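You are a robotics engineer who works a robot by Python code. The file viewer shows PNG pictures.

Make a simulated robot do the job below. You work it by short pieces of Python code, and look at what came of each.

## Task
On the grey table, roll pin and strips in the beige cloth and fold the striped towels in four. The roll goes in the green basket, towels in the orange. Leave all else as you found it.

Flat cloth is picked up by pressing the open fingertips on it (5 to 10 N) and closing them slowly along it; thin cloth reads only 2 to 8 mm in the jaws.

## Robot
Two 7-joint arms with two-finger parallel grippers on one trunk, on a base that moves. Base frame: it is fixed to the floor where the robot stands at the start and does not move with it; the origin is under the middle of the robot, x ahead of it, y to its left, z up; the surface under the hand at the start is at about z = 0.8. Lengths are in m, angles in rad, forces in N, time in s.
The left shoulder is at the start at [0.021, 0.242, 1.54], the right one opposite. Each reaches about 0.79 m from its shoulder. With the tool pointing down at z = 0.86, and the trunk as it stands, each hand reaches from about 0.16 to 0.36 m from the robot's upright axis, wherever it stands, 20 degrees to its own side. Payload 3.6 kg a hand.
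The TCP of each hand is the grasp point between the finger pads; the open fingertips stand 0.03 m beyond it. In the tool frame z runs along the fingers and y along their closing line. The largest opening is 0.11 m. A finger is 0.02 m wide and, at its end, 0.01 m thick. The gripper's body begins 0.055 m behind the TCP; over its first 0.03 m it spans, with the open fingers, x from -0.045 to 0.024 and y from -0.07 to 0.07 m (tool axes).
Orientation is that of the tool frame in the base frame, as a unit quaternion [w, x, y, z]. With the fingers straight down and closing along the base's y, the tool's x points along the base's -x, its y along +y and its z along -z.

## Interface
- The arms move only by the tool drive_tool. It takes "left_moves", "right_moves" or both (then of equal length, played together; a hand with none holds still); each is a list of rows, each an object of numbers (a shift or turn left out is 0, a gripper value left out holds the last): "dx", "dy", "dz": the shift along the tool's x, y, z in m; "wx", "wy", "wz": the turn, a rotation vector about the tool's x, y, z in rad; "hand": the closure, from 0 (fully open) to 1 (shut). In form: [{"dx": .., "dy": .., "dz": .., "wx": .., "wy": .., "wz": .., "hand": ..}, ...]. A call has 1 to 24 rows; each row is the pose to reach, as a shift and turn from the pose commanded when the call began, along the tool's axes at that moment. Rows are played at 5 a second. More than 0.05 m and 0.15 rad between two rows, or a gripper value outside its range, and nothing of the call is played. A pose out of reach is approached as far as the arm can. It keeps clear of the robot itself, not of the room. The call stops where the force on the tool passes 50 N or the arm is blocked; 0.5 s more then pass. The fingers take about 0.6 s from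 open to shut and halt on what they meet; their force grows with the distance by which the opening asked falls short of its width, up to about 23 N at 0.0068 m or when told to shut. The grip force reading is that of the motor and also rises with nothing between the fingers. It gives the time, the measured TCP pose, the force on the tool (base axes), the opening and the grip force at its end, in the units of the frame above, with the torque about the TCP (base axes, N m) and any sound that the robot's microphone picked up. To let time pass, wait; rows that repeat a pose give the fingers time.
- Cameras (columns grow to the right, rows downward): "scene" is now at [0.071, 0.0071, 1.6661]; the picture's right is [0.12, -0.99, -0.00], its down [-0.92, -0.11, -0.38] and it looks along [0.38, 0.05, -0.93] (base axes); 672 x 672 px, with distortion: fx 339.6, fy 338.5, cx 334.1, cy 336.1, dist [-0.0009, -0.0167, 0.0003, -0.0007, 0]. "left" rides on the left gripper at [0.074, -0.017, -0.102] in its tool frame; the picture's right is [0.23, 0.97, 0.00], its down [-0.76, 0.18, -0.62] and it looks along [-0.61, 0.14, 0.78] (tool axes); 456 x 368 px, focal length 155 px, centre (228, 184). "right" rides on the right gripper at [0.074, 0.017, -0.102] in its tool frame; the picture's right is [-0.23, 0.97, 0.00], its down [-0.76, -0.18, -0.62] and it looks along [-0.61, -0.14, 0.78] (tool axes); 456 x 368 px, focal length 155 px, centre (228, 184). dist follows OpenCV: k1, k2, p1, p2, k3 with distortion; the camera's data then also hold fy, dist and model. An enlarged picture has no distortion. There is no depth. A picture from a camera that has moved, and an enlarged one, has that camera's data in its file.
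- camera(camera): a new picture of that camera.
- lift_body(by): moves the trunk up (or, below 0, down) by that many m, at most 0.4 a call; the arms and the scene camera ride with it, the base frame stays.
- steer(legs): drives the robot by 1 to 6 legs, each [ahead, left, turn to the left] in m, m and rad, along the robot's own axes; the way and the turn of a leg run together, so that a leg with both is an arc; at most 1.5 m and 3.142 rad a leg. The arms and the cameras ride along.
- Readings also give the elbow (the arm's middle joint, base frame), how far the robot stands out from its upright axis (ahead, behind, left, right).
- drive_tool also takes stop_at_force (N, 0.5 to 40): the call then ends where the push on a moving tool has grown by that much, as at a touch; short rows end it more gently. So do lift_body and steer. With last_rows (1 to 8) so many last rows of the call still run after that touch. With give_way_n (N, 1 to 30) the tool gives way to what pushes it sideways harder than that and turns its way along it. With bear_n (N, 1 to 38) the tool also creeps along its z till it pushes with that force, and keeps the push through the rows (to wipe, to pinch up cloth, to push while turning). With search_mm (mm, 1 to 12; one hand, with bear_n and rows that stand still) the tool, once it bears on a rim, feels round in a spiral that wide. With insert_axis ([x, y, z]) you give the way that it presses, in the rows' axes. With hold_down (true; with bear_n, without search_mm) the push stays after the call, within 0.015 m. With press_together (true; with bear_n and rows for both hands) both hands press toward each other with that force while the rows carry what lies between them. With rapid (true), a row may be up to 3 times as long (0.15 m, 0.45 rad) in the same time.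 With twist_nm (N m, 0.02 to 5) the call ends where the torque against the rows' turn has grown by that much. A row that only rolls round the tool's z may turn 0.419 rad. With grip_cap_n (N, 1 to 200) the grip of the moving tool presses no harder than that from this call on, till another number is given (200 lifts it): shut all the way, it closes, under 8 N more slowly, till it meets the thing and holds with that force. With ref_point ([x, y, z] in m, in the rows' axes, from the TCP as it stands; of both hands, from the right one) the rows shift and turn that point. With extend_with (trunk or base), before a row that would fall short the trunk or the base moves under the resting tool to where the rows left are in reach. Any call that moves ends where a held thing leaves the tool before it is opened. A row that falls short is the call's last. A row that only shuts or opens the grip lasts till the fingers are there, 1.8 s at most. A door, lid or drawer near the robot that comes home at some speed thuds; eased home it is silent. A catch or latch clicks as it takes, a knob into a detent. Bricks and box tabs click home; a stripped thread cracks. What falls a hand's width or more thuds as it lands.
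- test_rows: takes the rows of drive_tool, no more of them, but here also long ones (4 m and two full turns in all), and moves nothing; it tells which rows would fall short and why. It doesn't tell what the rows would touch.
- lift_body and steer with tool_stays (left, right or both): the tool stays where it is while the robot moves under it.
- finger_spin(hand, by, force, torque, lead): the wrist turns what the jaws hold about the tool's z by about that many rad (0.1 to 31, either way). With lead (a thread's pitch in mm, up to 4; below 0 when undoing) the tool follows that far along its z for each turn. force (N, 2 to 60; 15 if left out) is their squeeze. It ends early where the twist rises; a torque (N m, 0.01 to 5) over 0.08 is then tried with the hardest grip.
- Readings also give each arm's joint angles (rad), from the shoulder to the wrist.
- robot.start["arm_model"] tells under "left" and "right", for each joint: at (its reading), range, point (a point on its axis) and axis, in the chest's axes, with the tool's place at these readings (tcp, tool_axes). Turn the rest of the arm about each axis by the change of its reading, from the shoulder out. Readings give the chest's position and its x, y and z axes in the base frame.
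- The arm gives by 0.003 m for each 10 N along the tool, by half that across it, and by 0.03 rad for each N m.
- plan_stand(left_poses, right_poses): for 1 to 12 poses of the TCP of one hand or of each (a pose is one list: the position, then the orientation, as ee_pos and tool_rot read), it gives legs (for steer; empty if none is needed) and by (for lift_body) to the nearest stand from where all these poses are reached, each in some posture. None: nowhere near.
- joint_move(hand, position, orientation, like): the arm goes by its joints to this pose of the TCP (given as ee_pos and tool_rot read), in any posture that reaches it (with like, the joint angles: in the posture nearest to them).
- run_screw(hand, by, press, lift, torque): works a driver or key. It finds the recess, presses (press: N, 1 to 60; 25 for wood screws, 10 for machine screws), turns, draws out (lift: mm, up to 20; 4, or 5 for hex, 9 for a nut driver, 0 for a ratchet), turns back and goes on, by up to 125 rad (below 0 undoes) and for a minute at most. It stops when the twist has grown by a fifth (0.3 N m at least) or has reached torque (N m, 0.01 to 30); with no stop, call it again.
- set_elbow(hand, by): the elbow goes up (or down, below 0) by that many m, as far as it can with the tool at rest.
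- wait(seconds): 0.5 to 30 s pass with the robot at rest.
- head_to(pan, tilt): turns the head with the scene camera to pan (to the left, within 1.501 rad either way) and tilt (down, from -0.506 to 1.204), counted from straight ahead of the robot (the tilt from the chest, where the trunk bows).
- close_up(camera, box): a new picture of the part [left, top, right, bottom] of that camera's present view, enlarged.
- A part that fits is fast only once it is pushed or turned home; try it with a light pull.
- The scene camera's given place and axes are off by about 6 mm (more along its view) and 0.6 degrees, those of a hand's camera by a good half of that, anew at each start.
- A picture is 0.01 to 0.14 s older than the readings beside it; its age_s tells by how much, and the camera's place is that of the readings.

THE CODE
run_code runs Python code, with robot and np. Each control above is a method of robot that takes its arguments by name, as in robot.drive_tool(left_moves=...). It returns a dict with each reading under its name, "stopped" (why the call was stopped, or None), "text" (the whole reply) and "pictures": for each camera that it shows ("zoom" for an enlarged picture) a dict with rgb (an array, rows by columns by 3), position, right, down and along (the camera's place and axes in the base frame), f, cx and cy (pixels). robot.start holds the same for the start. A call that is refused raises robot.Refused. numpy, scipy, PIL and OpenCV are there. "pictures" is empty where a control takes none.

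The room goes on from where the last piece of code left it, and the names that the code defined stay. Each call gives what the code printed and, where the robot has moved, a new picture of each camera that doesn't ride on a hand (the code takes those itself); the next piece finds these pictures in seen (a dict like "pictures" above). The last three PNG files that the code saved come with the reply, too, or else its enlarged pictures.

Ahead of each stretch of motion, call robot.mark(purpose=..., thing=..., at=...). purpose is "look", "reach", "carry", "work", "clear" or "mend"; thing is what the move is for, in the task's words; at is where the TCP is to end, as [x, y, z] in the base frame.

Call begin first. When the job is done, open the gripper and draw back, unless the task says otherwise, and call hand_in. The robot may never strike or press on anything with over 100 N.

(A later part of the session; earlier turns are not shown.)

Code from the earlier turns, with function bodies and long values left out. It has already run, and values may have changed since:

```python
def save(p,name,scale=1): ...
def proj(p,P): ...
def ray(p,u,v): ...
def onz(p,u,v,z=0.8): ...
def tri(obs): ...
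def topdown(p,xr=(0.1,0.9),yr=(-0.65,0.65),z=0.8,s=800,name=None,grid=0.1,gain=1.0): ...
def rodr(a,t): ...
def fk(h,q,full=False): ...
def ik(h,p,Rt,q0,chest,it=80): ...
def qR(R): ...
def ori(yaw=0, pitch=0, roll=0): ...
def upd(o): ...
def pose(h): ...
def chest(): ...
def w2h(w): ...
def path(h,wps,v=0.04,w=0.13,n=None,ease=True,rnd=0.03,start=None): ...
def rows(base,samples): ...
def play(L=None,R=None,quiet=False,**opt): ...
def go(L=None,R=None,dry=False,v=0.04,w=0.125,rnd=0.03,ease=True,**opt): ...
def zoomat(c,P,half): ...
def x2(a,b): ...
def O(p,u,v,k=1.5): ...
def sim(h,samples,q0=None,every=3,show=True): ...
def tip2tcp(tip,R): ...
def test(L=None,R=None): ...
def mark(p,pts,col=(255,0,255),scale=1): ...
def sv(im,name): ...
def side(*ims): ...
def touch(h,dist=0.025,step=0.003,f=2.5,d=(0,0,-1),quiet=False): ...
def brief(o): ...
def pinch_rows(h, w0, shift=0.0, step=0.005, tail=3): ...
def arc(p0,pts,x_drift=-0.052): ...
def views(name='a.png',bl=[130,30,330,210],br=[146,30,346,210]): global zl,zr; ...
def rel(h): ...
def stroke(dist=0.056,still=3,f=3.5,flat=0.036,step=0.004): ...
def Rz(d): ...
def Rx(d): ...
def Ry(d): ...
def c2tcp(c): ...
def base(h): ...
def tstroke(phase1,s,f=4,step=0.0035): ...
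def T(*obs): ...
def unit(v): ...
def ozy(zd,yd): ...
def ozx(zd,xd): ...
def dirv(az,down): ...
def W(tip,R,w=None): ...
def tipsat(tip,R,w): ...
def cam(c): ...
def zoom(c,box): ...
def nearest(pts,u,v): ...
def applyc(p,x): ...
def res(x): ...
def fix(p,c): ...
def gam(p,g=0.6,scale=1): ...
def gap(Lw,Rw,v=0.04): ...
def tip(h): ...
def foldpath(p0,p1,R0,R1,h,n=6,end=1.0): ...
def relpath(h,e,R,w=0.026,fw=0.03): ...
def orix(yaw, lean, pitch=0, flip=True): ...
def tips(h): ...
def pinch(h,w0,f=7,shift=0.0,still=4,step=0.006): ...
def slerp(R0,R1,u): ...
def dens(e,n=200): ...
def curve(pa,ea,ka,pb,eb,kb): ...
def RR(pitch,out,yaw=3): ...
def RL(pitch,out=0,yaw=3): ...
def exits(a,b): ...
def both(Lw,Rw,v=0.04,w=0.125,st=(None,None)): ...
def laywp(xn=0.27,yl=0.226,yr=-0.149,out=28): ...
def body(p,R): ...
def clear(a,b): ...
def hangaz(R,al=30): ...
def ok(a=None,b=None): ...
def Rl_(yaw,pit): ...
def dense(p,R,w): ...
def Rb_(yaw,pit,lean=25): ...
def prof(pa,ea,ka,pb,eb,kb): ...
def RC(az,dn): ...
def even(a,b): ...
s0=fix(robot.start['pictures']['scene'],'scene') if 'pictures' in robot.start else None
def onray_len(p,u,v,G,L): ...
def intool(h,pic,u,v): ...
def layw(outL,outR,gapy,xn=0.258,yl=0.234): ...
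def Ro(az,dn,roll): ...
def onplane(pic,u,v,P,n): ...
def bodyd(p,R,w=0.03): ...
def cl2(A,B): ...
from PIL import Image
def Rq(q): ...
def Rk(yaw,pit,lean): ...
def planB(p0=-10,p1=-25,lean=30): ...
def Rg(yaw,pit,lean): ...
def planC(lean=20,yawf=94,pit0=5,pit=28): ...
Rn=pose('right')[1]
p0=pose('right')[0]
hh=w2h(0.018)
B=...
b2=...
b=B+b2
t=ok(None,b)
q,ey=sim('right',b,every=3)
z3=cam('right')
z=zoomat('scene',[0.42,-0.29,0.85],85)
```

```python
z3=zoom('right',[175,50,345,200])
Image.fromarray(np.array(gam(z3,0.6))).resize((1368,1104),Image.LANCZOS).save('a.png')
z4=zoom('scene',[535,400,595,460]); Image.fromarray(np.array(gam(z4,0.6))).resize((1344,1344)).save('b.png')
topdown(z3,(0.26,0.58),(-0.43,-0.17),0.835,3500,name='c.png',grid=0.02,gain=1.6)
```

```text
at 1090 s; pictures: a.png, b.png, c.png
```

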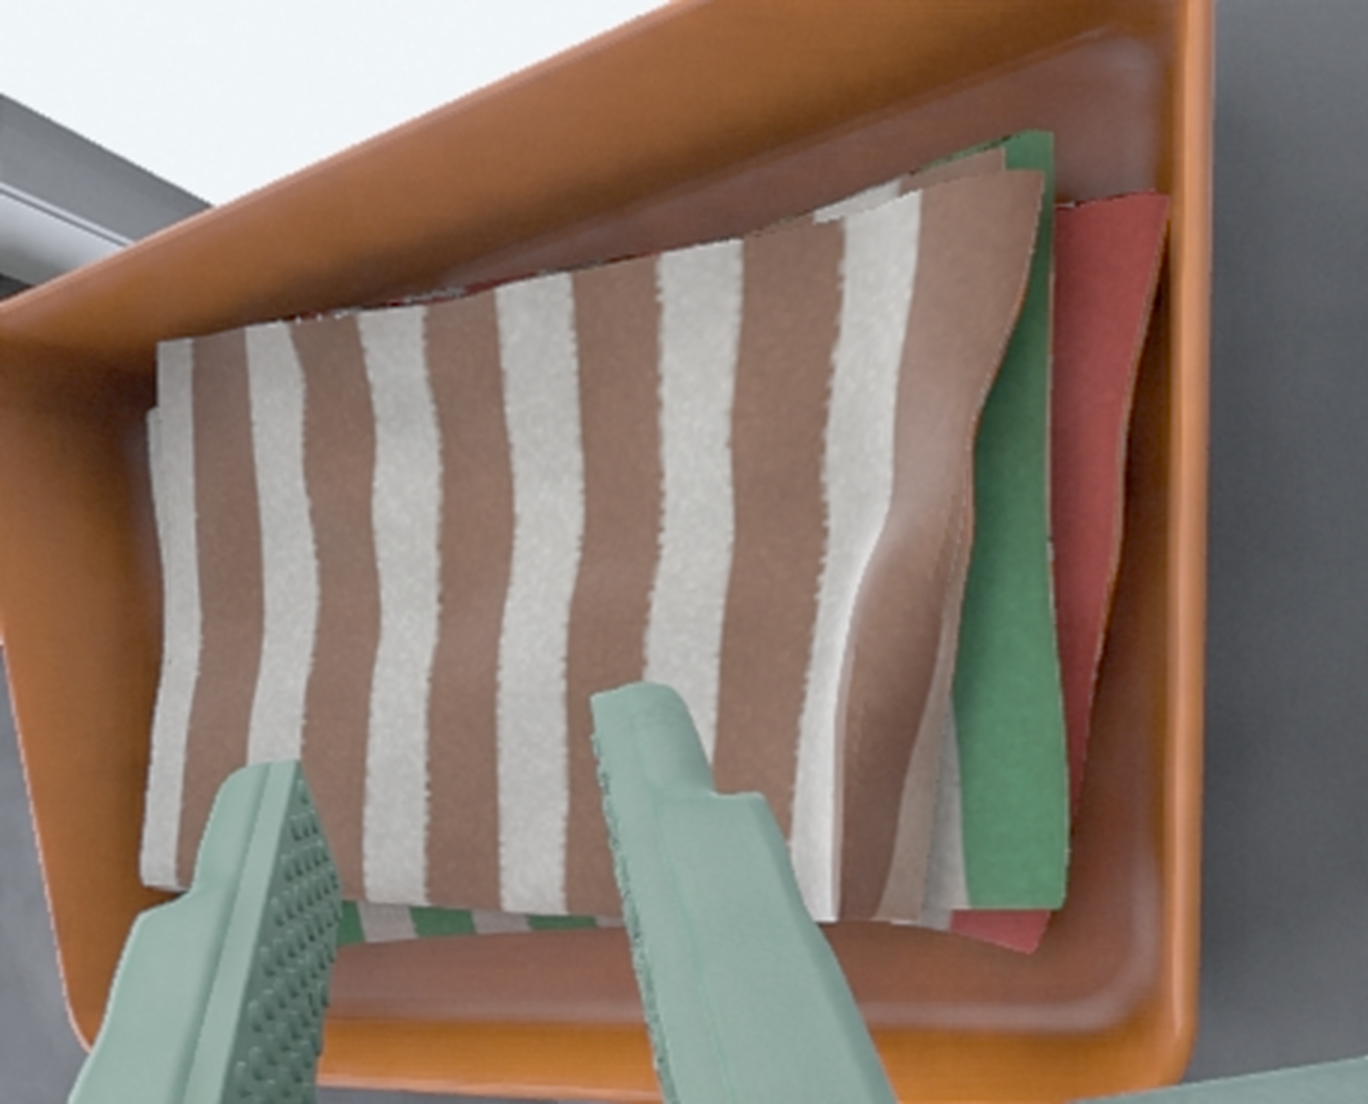

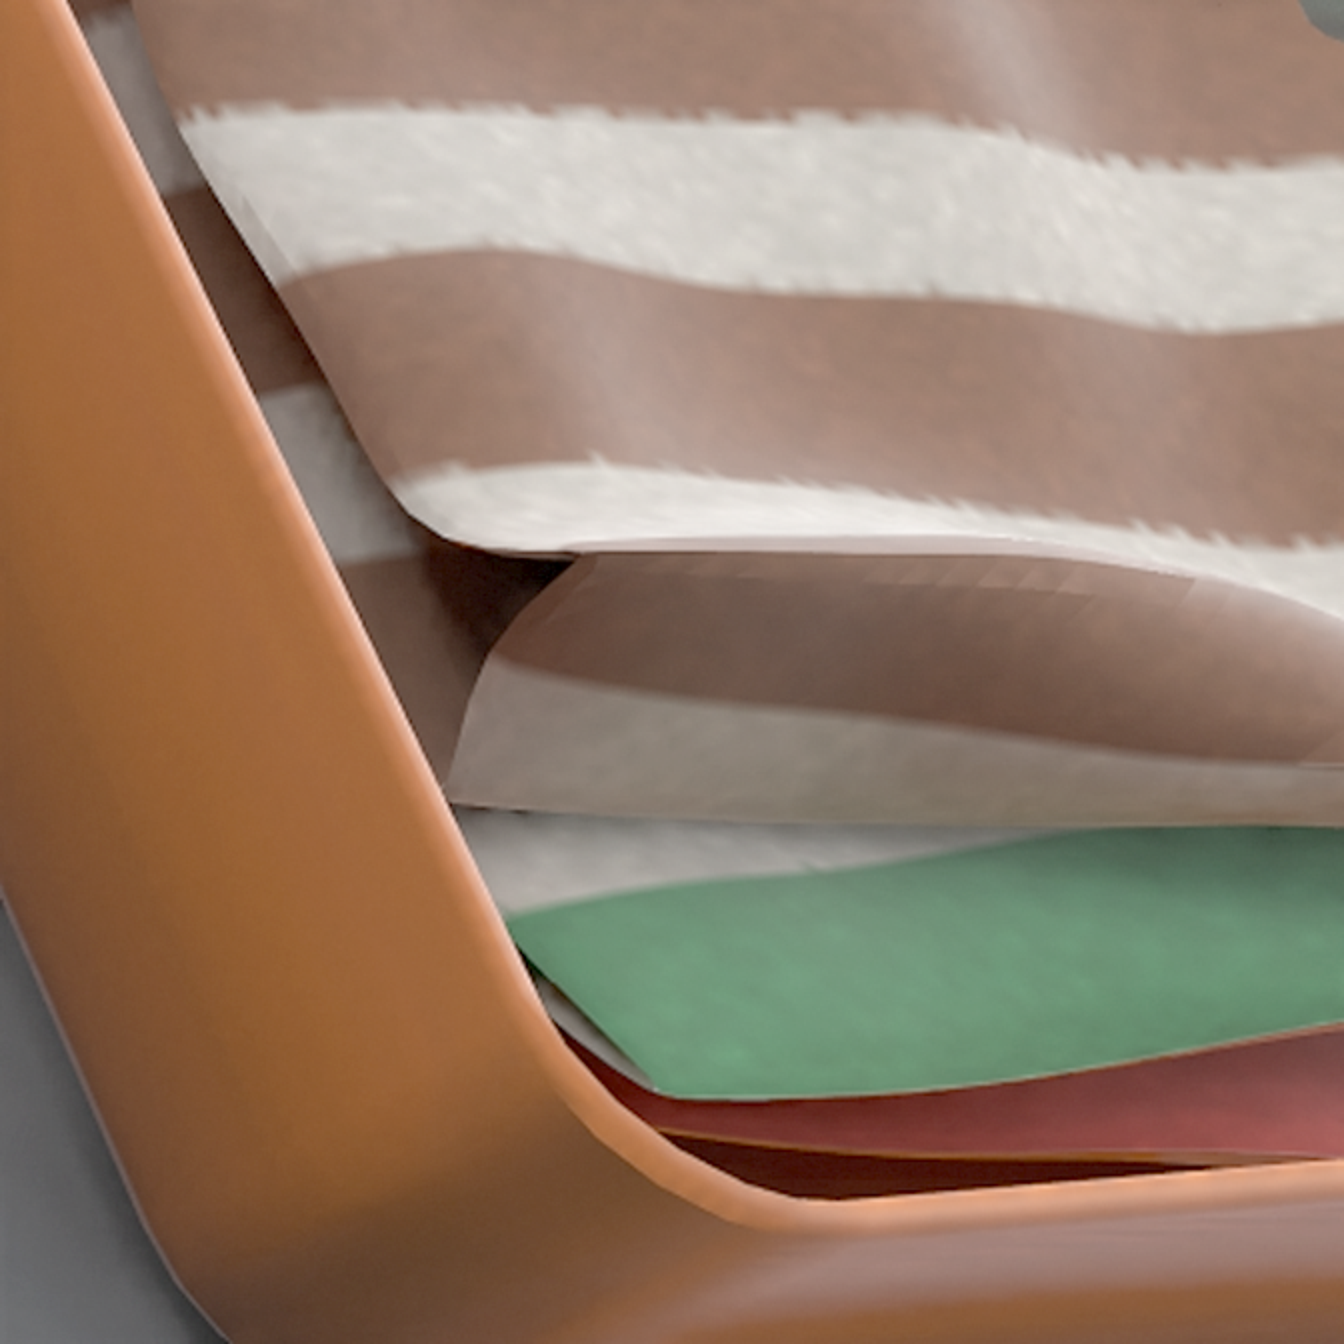

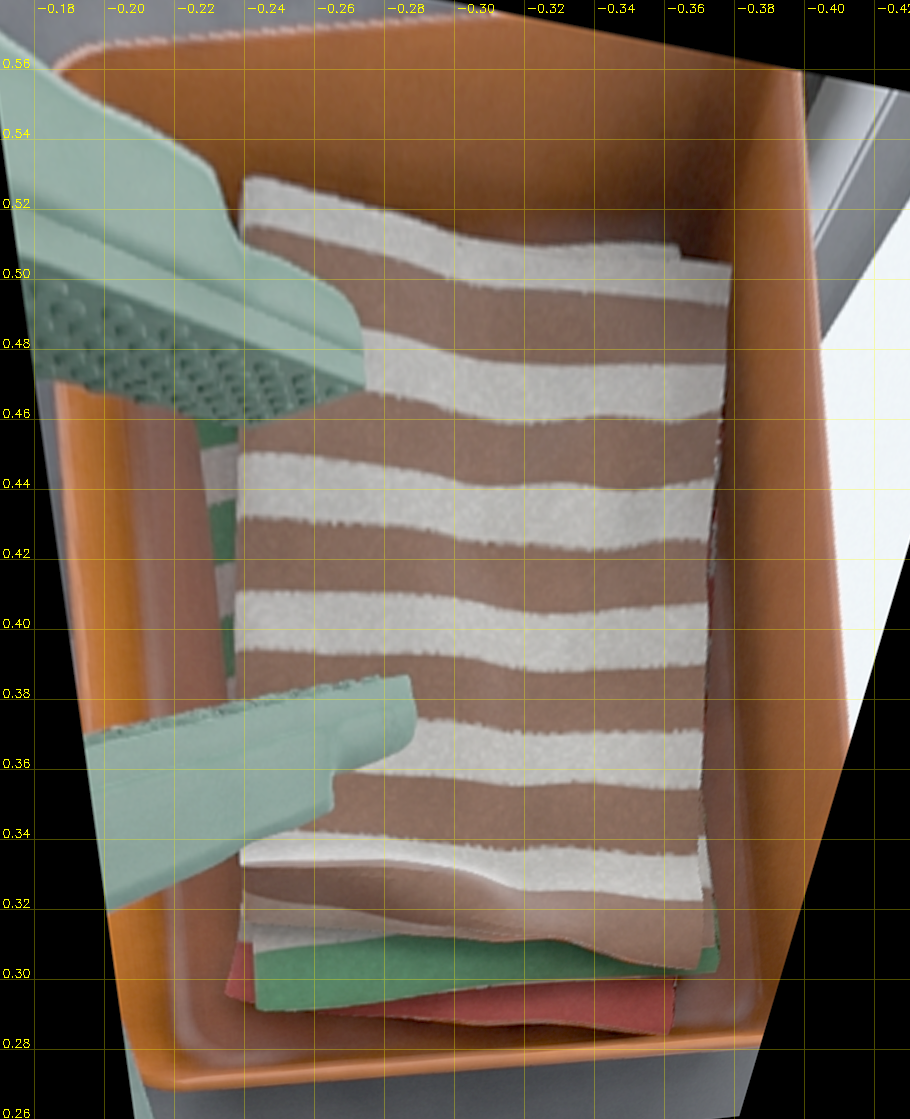

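```python
print('crest top');T((z4,582,556,2),(z3,836,919,3))
print('crest base');T((z4,450,803,2),(z3,918,920,3))
print('green crest end');T((z4,655,1093,2),(z3,1062,908,3))
print('far fold corner top');T((z,335,370,2),(z3,143,880,3))
print('far open top');T((z,812,422,2),(z3,158,342,3))
print('far open 2nd');T((z,741,403,2),(z3,150,408,3))
print('near open');T((z,1178,1147,2),(z3,1043,172,3))
print('green near open');T((z,1181,1162,2),(z3,1053,131,3))
```

```text
crest top
[ 0.3298 -0.2416  0.8494] [0.0001 0.0001]
crest base
[ 0.3175 -0.2382  0.8276] [0. 0.]
green crest end
[ 0.292  -0.2425  0.8325] [0.0007 0.0007]
far fold corner top
[ 0.5121 -0.2429  0.8483] [0.0019 0.0019]
far open top
[ 0.5082 -0.3809  0.829 ] [0.0006 0.0006]
far open 2nd
[ 0.5167 -0.3672  0.8252] [0.0004 0.0004]
near open
[ 0.3034 -0.3658  0.8417] [0.001 0.001]
green near open
[ 0.3036 -0.3756  0.8301] [0.0014 0.0014]
at 1090 s; pictures: none, as the robot has not moved
```

```python
Lw=[W([0.41,0.285,1.04],RL(25,0,5),0.11)]
Rw=[W([0.385,-0.22,1.0],Rk(-76,26,24),0.08),W([0.42,-0.14,1.04],Rk(-72,28,18),0.11)]
a,b=both(Lw,Rw,v=0.028,w=0.1)
t=ok(a,b);print(len(b),t,a[-1][2],b[-1][2])
q,ey=sim('right',b,every=3)
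assert 'every row' in t and ey[:,1].min()>-0.415
robot.mark(purpose="clear",thing="striped towels",at=[float(v) for v in b[-1][0]])
r=play(a,b)
ps=cam('scene')
Image.fromarray(np.hstack([np.array(gam(s0,0.7)),np.array(gam(ps,0.7))])).resize((1792,896),Image.LANCZOS).save('a.png')
z=zoomat('scene',[0.42,-0.29,0.85],90); z5=zoomat('scene',[0.39,0.34,0.83],100)
Image.fromarray(np.hstack([np.array(gam(z5,0.7)),np.array(gam(z,0.7))])).resize((1792,896),Image.LANCZOS).save('b.png')
Image.fromarray(np.hstack([np.array(gam(cam('left'),0.7)),np.array(gam(cam('right'),0.7))])).resize((1824,736),Image.LANCZOS).save('c.png')
```

```text
8 every row is in reach 0.0 0.0
r 0 [ 0.352 -0.25   0.981] el [ 0.09 -0.39  1.2 ] q [-0.06  1.41 -0.37  2.42  1.   -1.81 -0.01] err 0.0000
r 3 [ 0.374 -0.202  1.027] el [ 0.11 -0.38  1.16] q [ 0.19  1.25 -0.36  2.49  1.25 -2.07 -0.06] err 0.0000
r 6 [ 0.399 -0.145  1.059] el [ 0.16 -0.34  1.12] q [ 0.5   1.03 -0.48  2.47  1.5  -2.35  0.02] err 0.0000
r 7 [ 0.404 -0.134  1.065] el [ 0.17 -0.33  1.12] q [ 0.55  1.   -0.51  2.47  1.54 -2.39  0.04] err 0.0000
t=1092.6 stop=None
 l p=[0.3974, 0.2843, 1.0671] F=[0.7, -0.5, 0.4] w=0.1099 gf=0.0 q=[1.14, 0.52, -1.14, 2.22, 1.79, -2.47, 0.8] el=[0.27, 0.54, 1.14]
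 r p=[0.405, -0.1343, 1.0651] F=[-1.0, -0.6, 0.7] w=0.1096 gf=0.1 q=[0.57, 1.01, -0.53, 2.46, 1.54, -2.37, 0.05] el=[0.18, -0.34, 1.12]
 !! stops so far: 1
at 1093 s; pictures: scene, a.png, b.png, c.png
```

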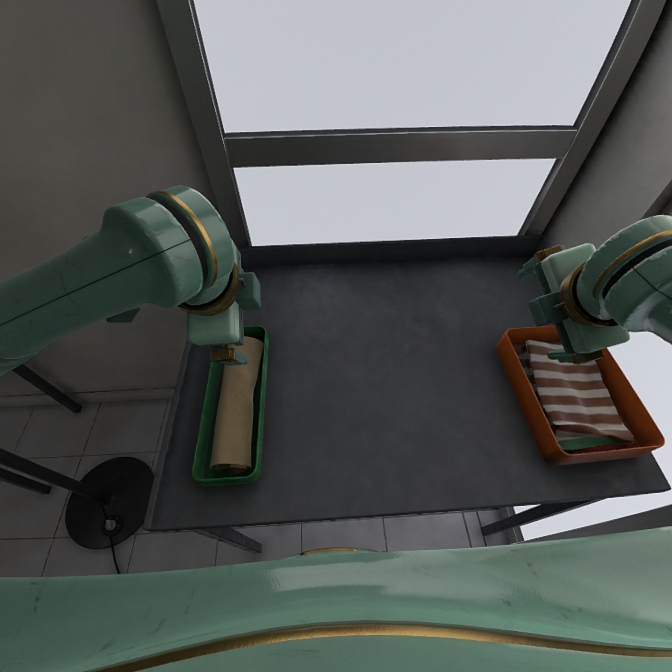

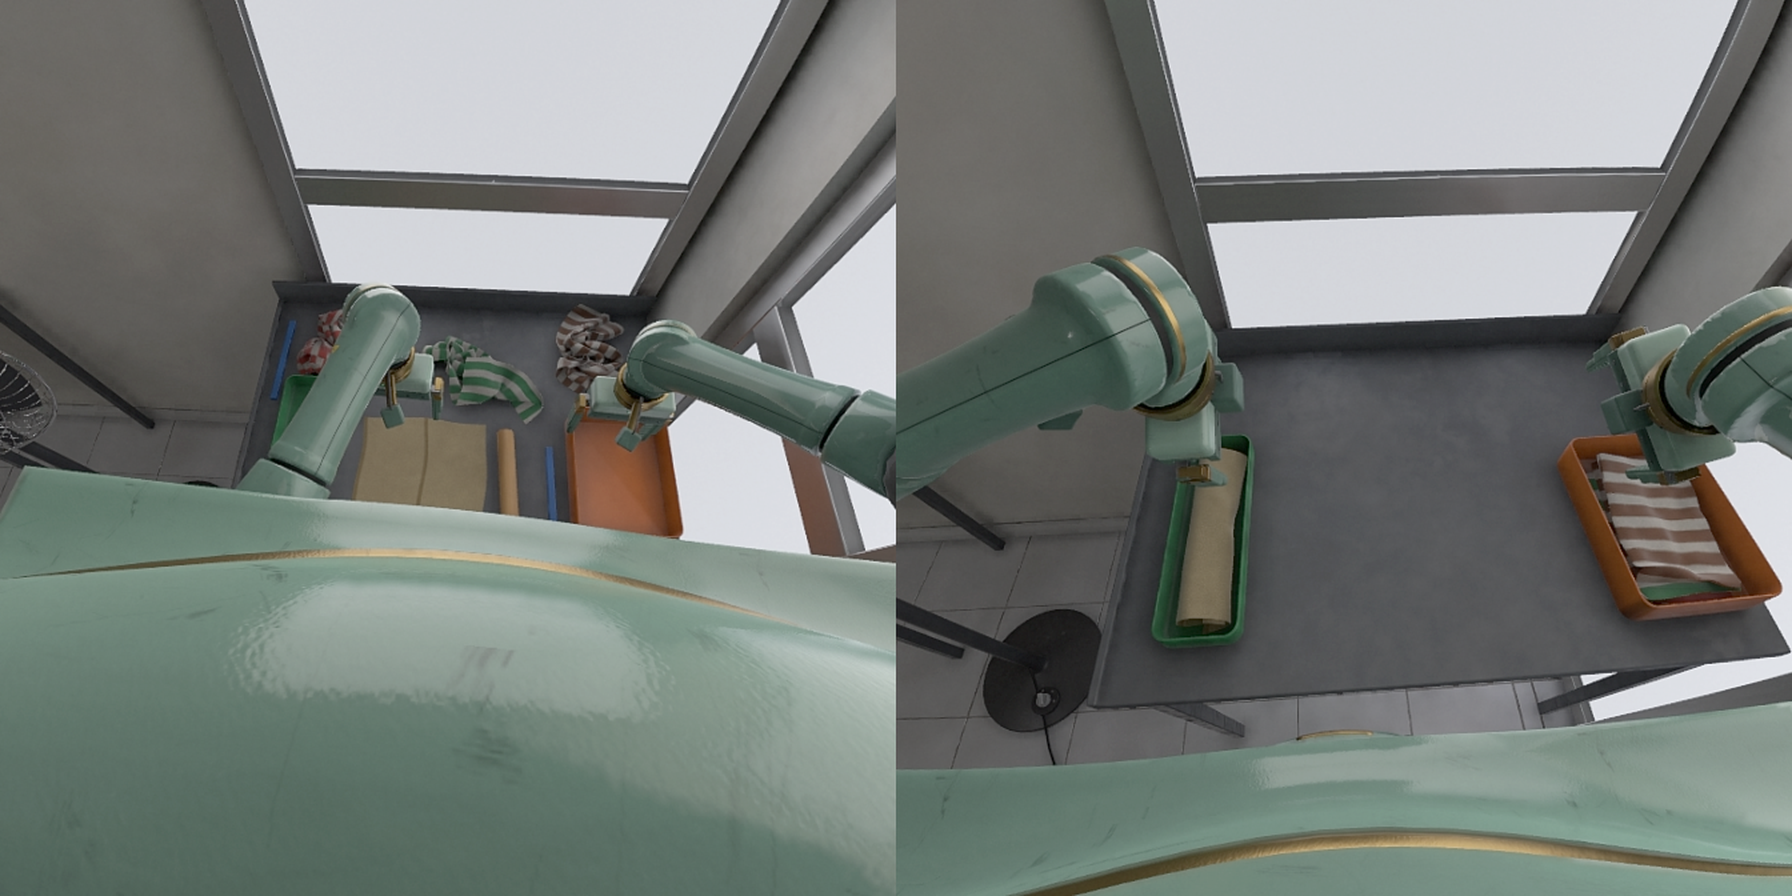

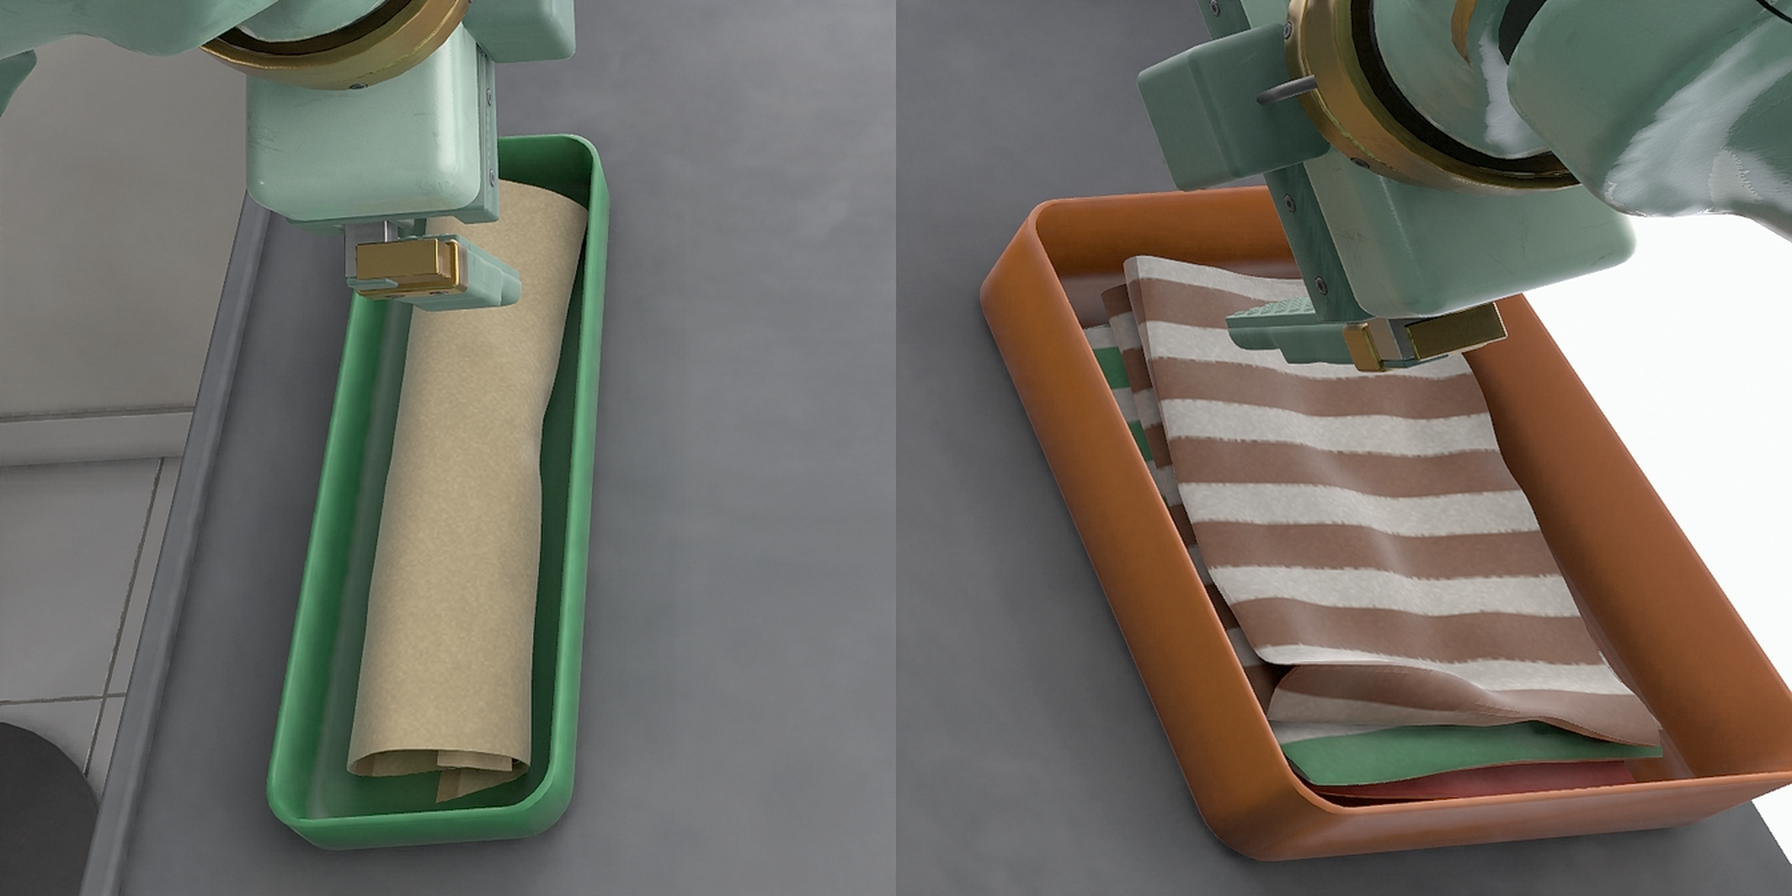

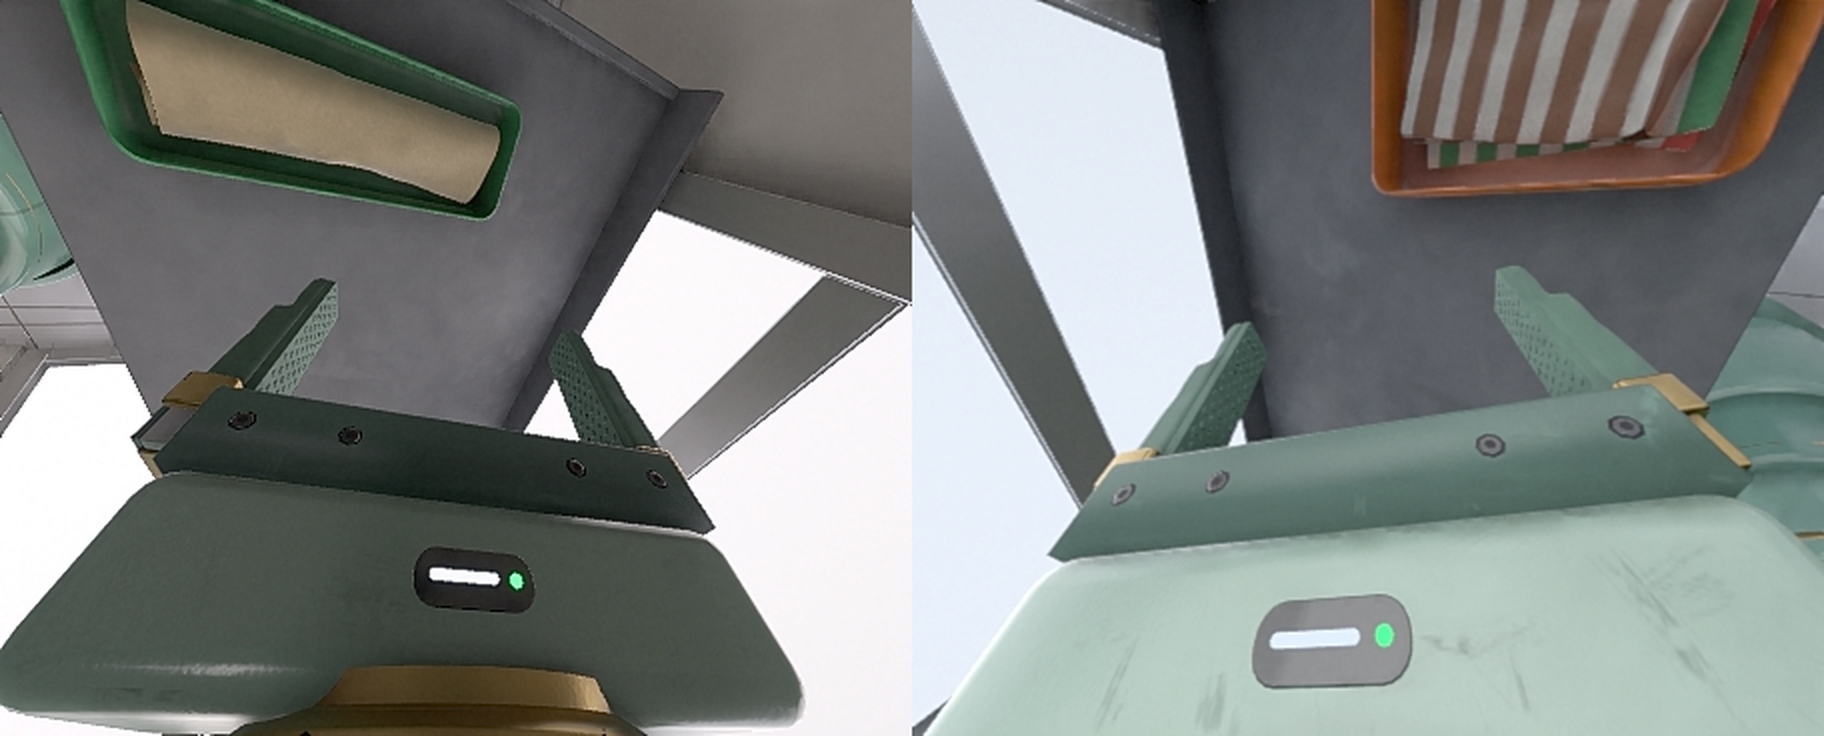

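```python
topdown(s0,(0.15,0.85),(-0.5,0.5),0.848,900,name='t0.png',grid=0.05,gain=1.5)
topdown(ps,(0.15,0.85),(-0.5,0.5),0.848,900,name='t1.png',grid=0.05,gain=1.5)
i0=np.array(Image.open('t0.png').convert('RGB'));i1=np.array(Image.open('t1.png').convert('RGB'))
import os; os.remove('t0.png'); os.remove('t1.png')
Image.fromarray(np.vstack([i0,i1])).save('a.png')
z3=zoom('right',[225,0,420,110]); Image.fromarray(np.array(gam(z3,0.6))).resize((1368,1104),Image.LANCZOS).save('b.png')
```

```text
at 1093 s; pictures: a.png, b.png
```

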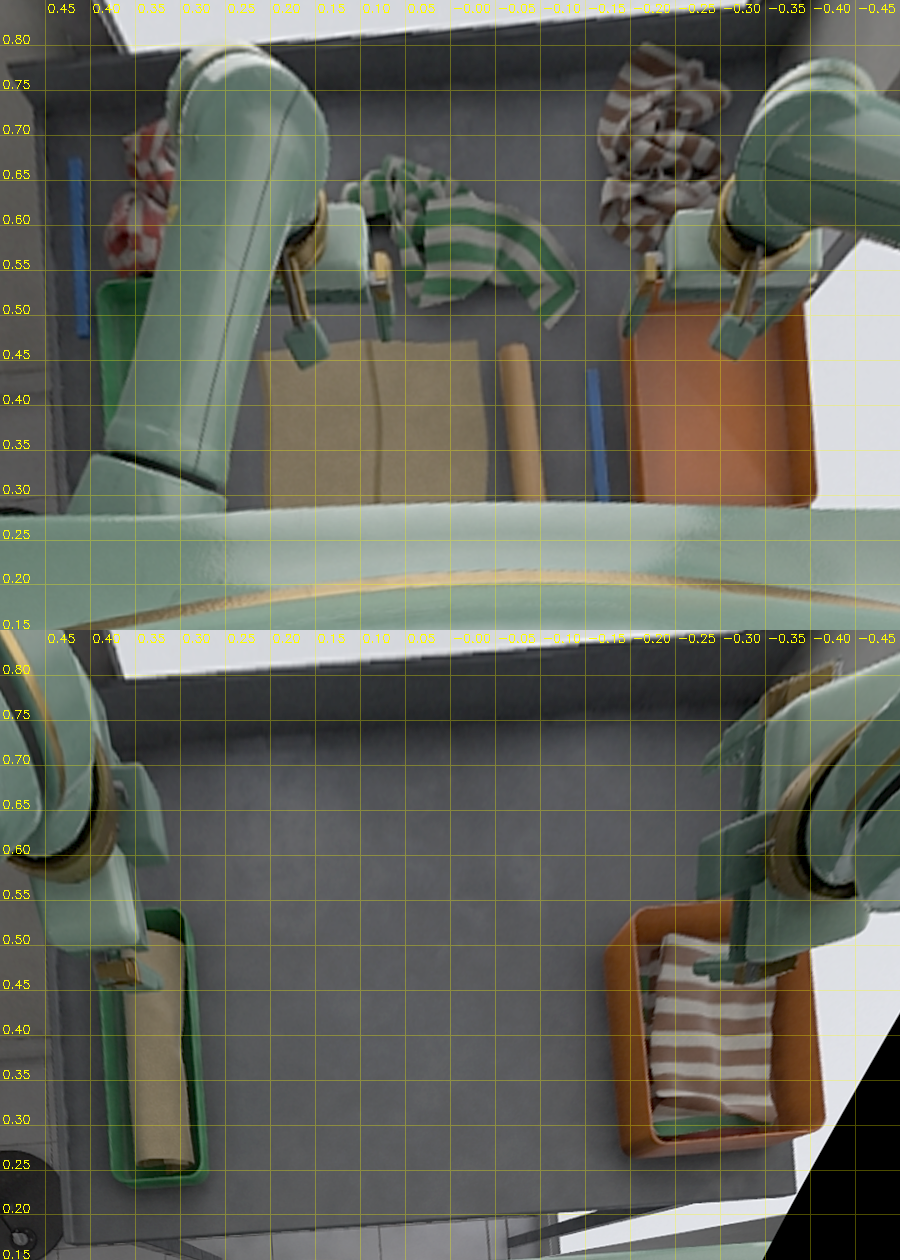

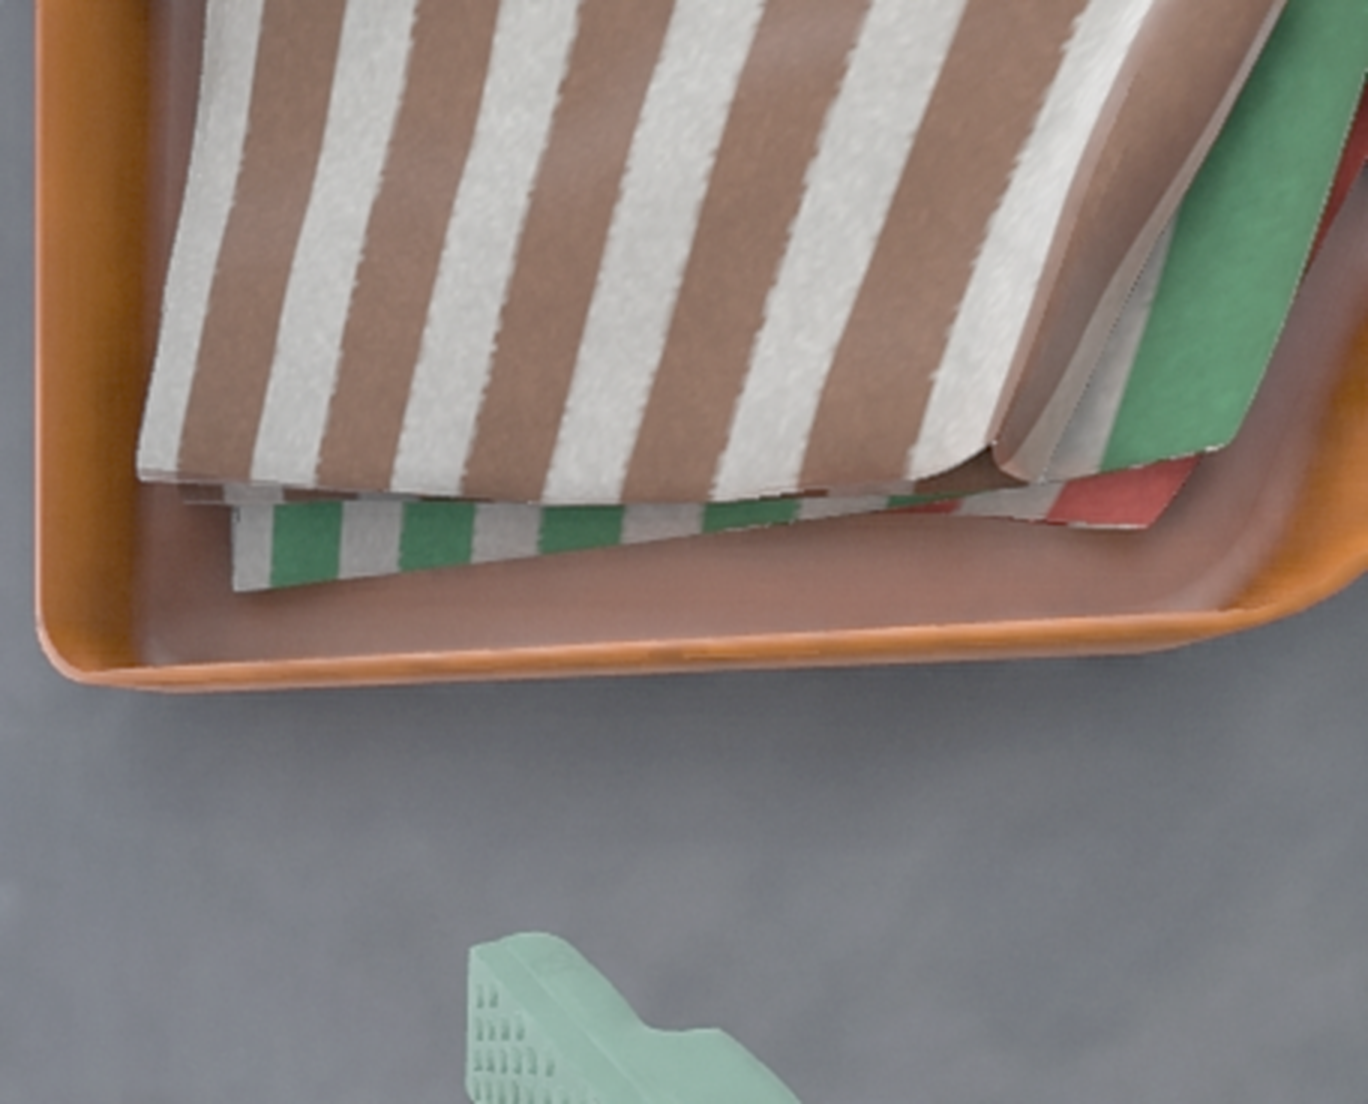

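Request:
hand_in()

```text
Handed in.
```

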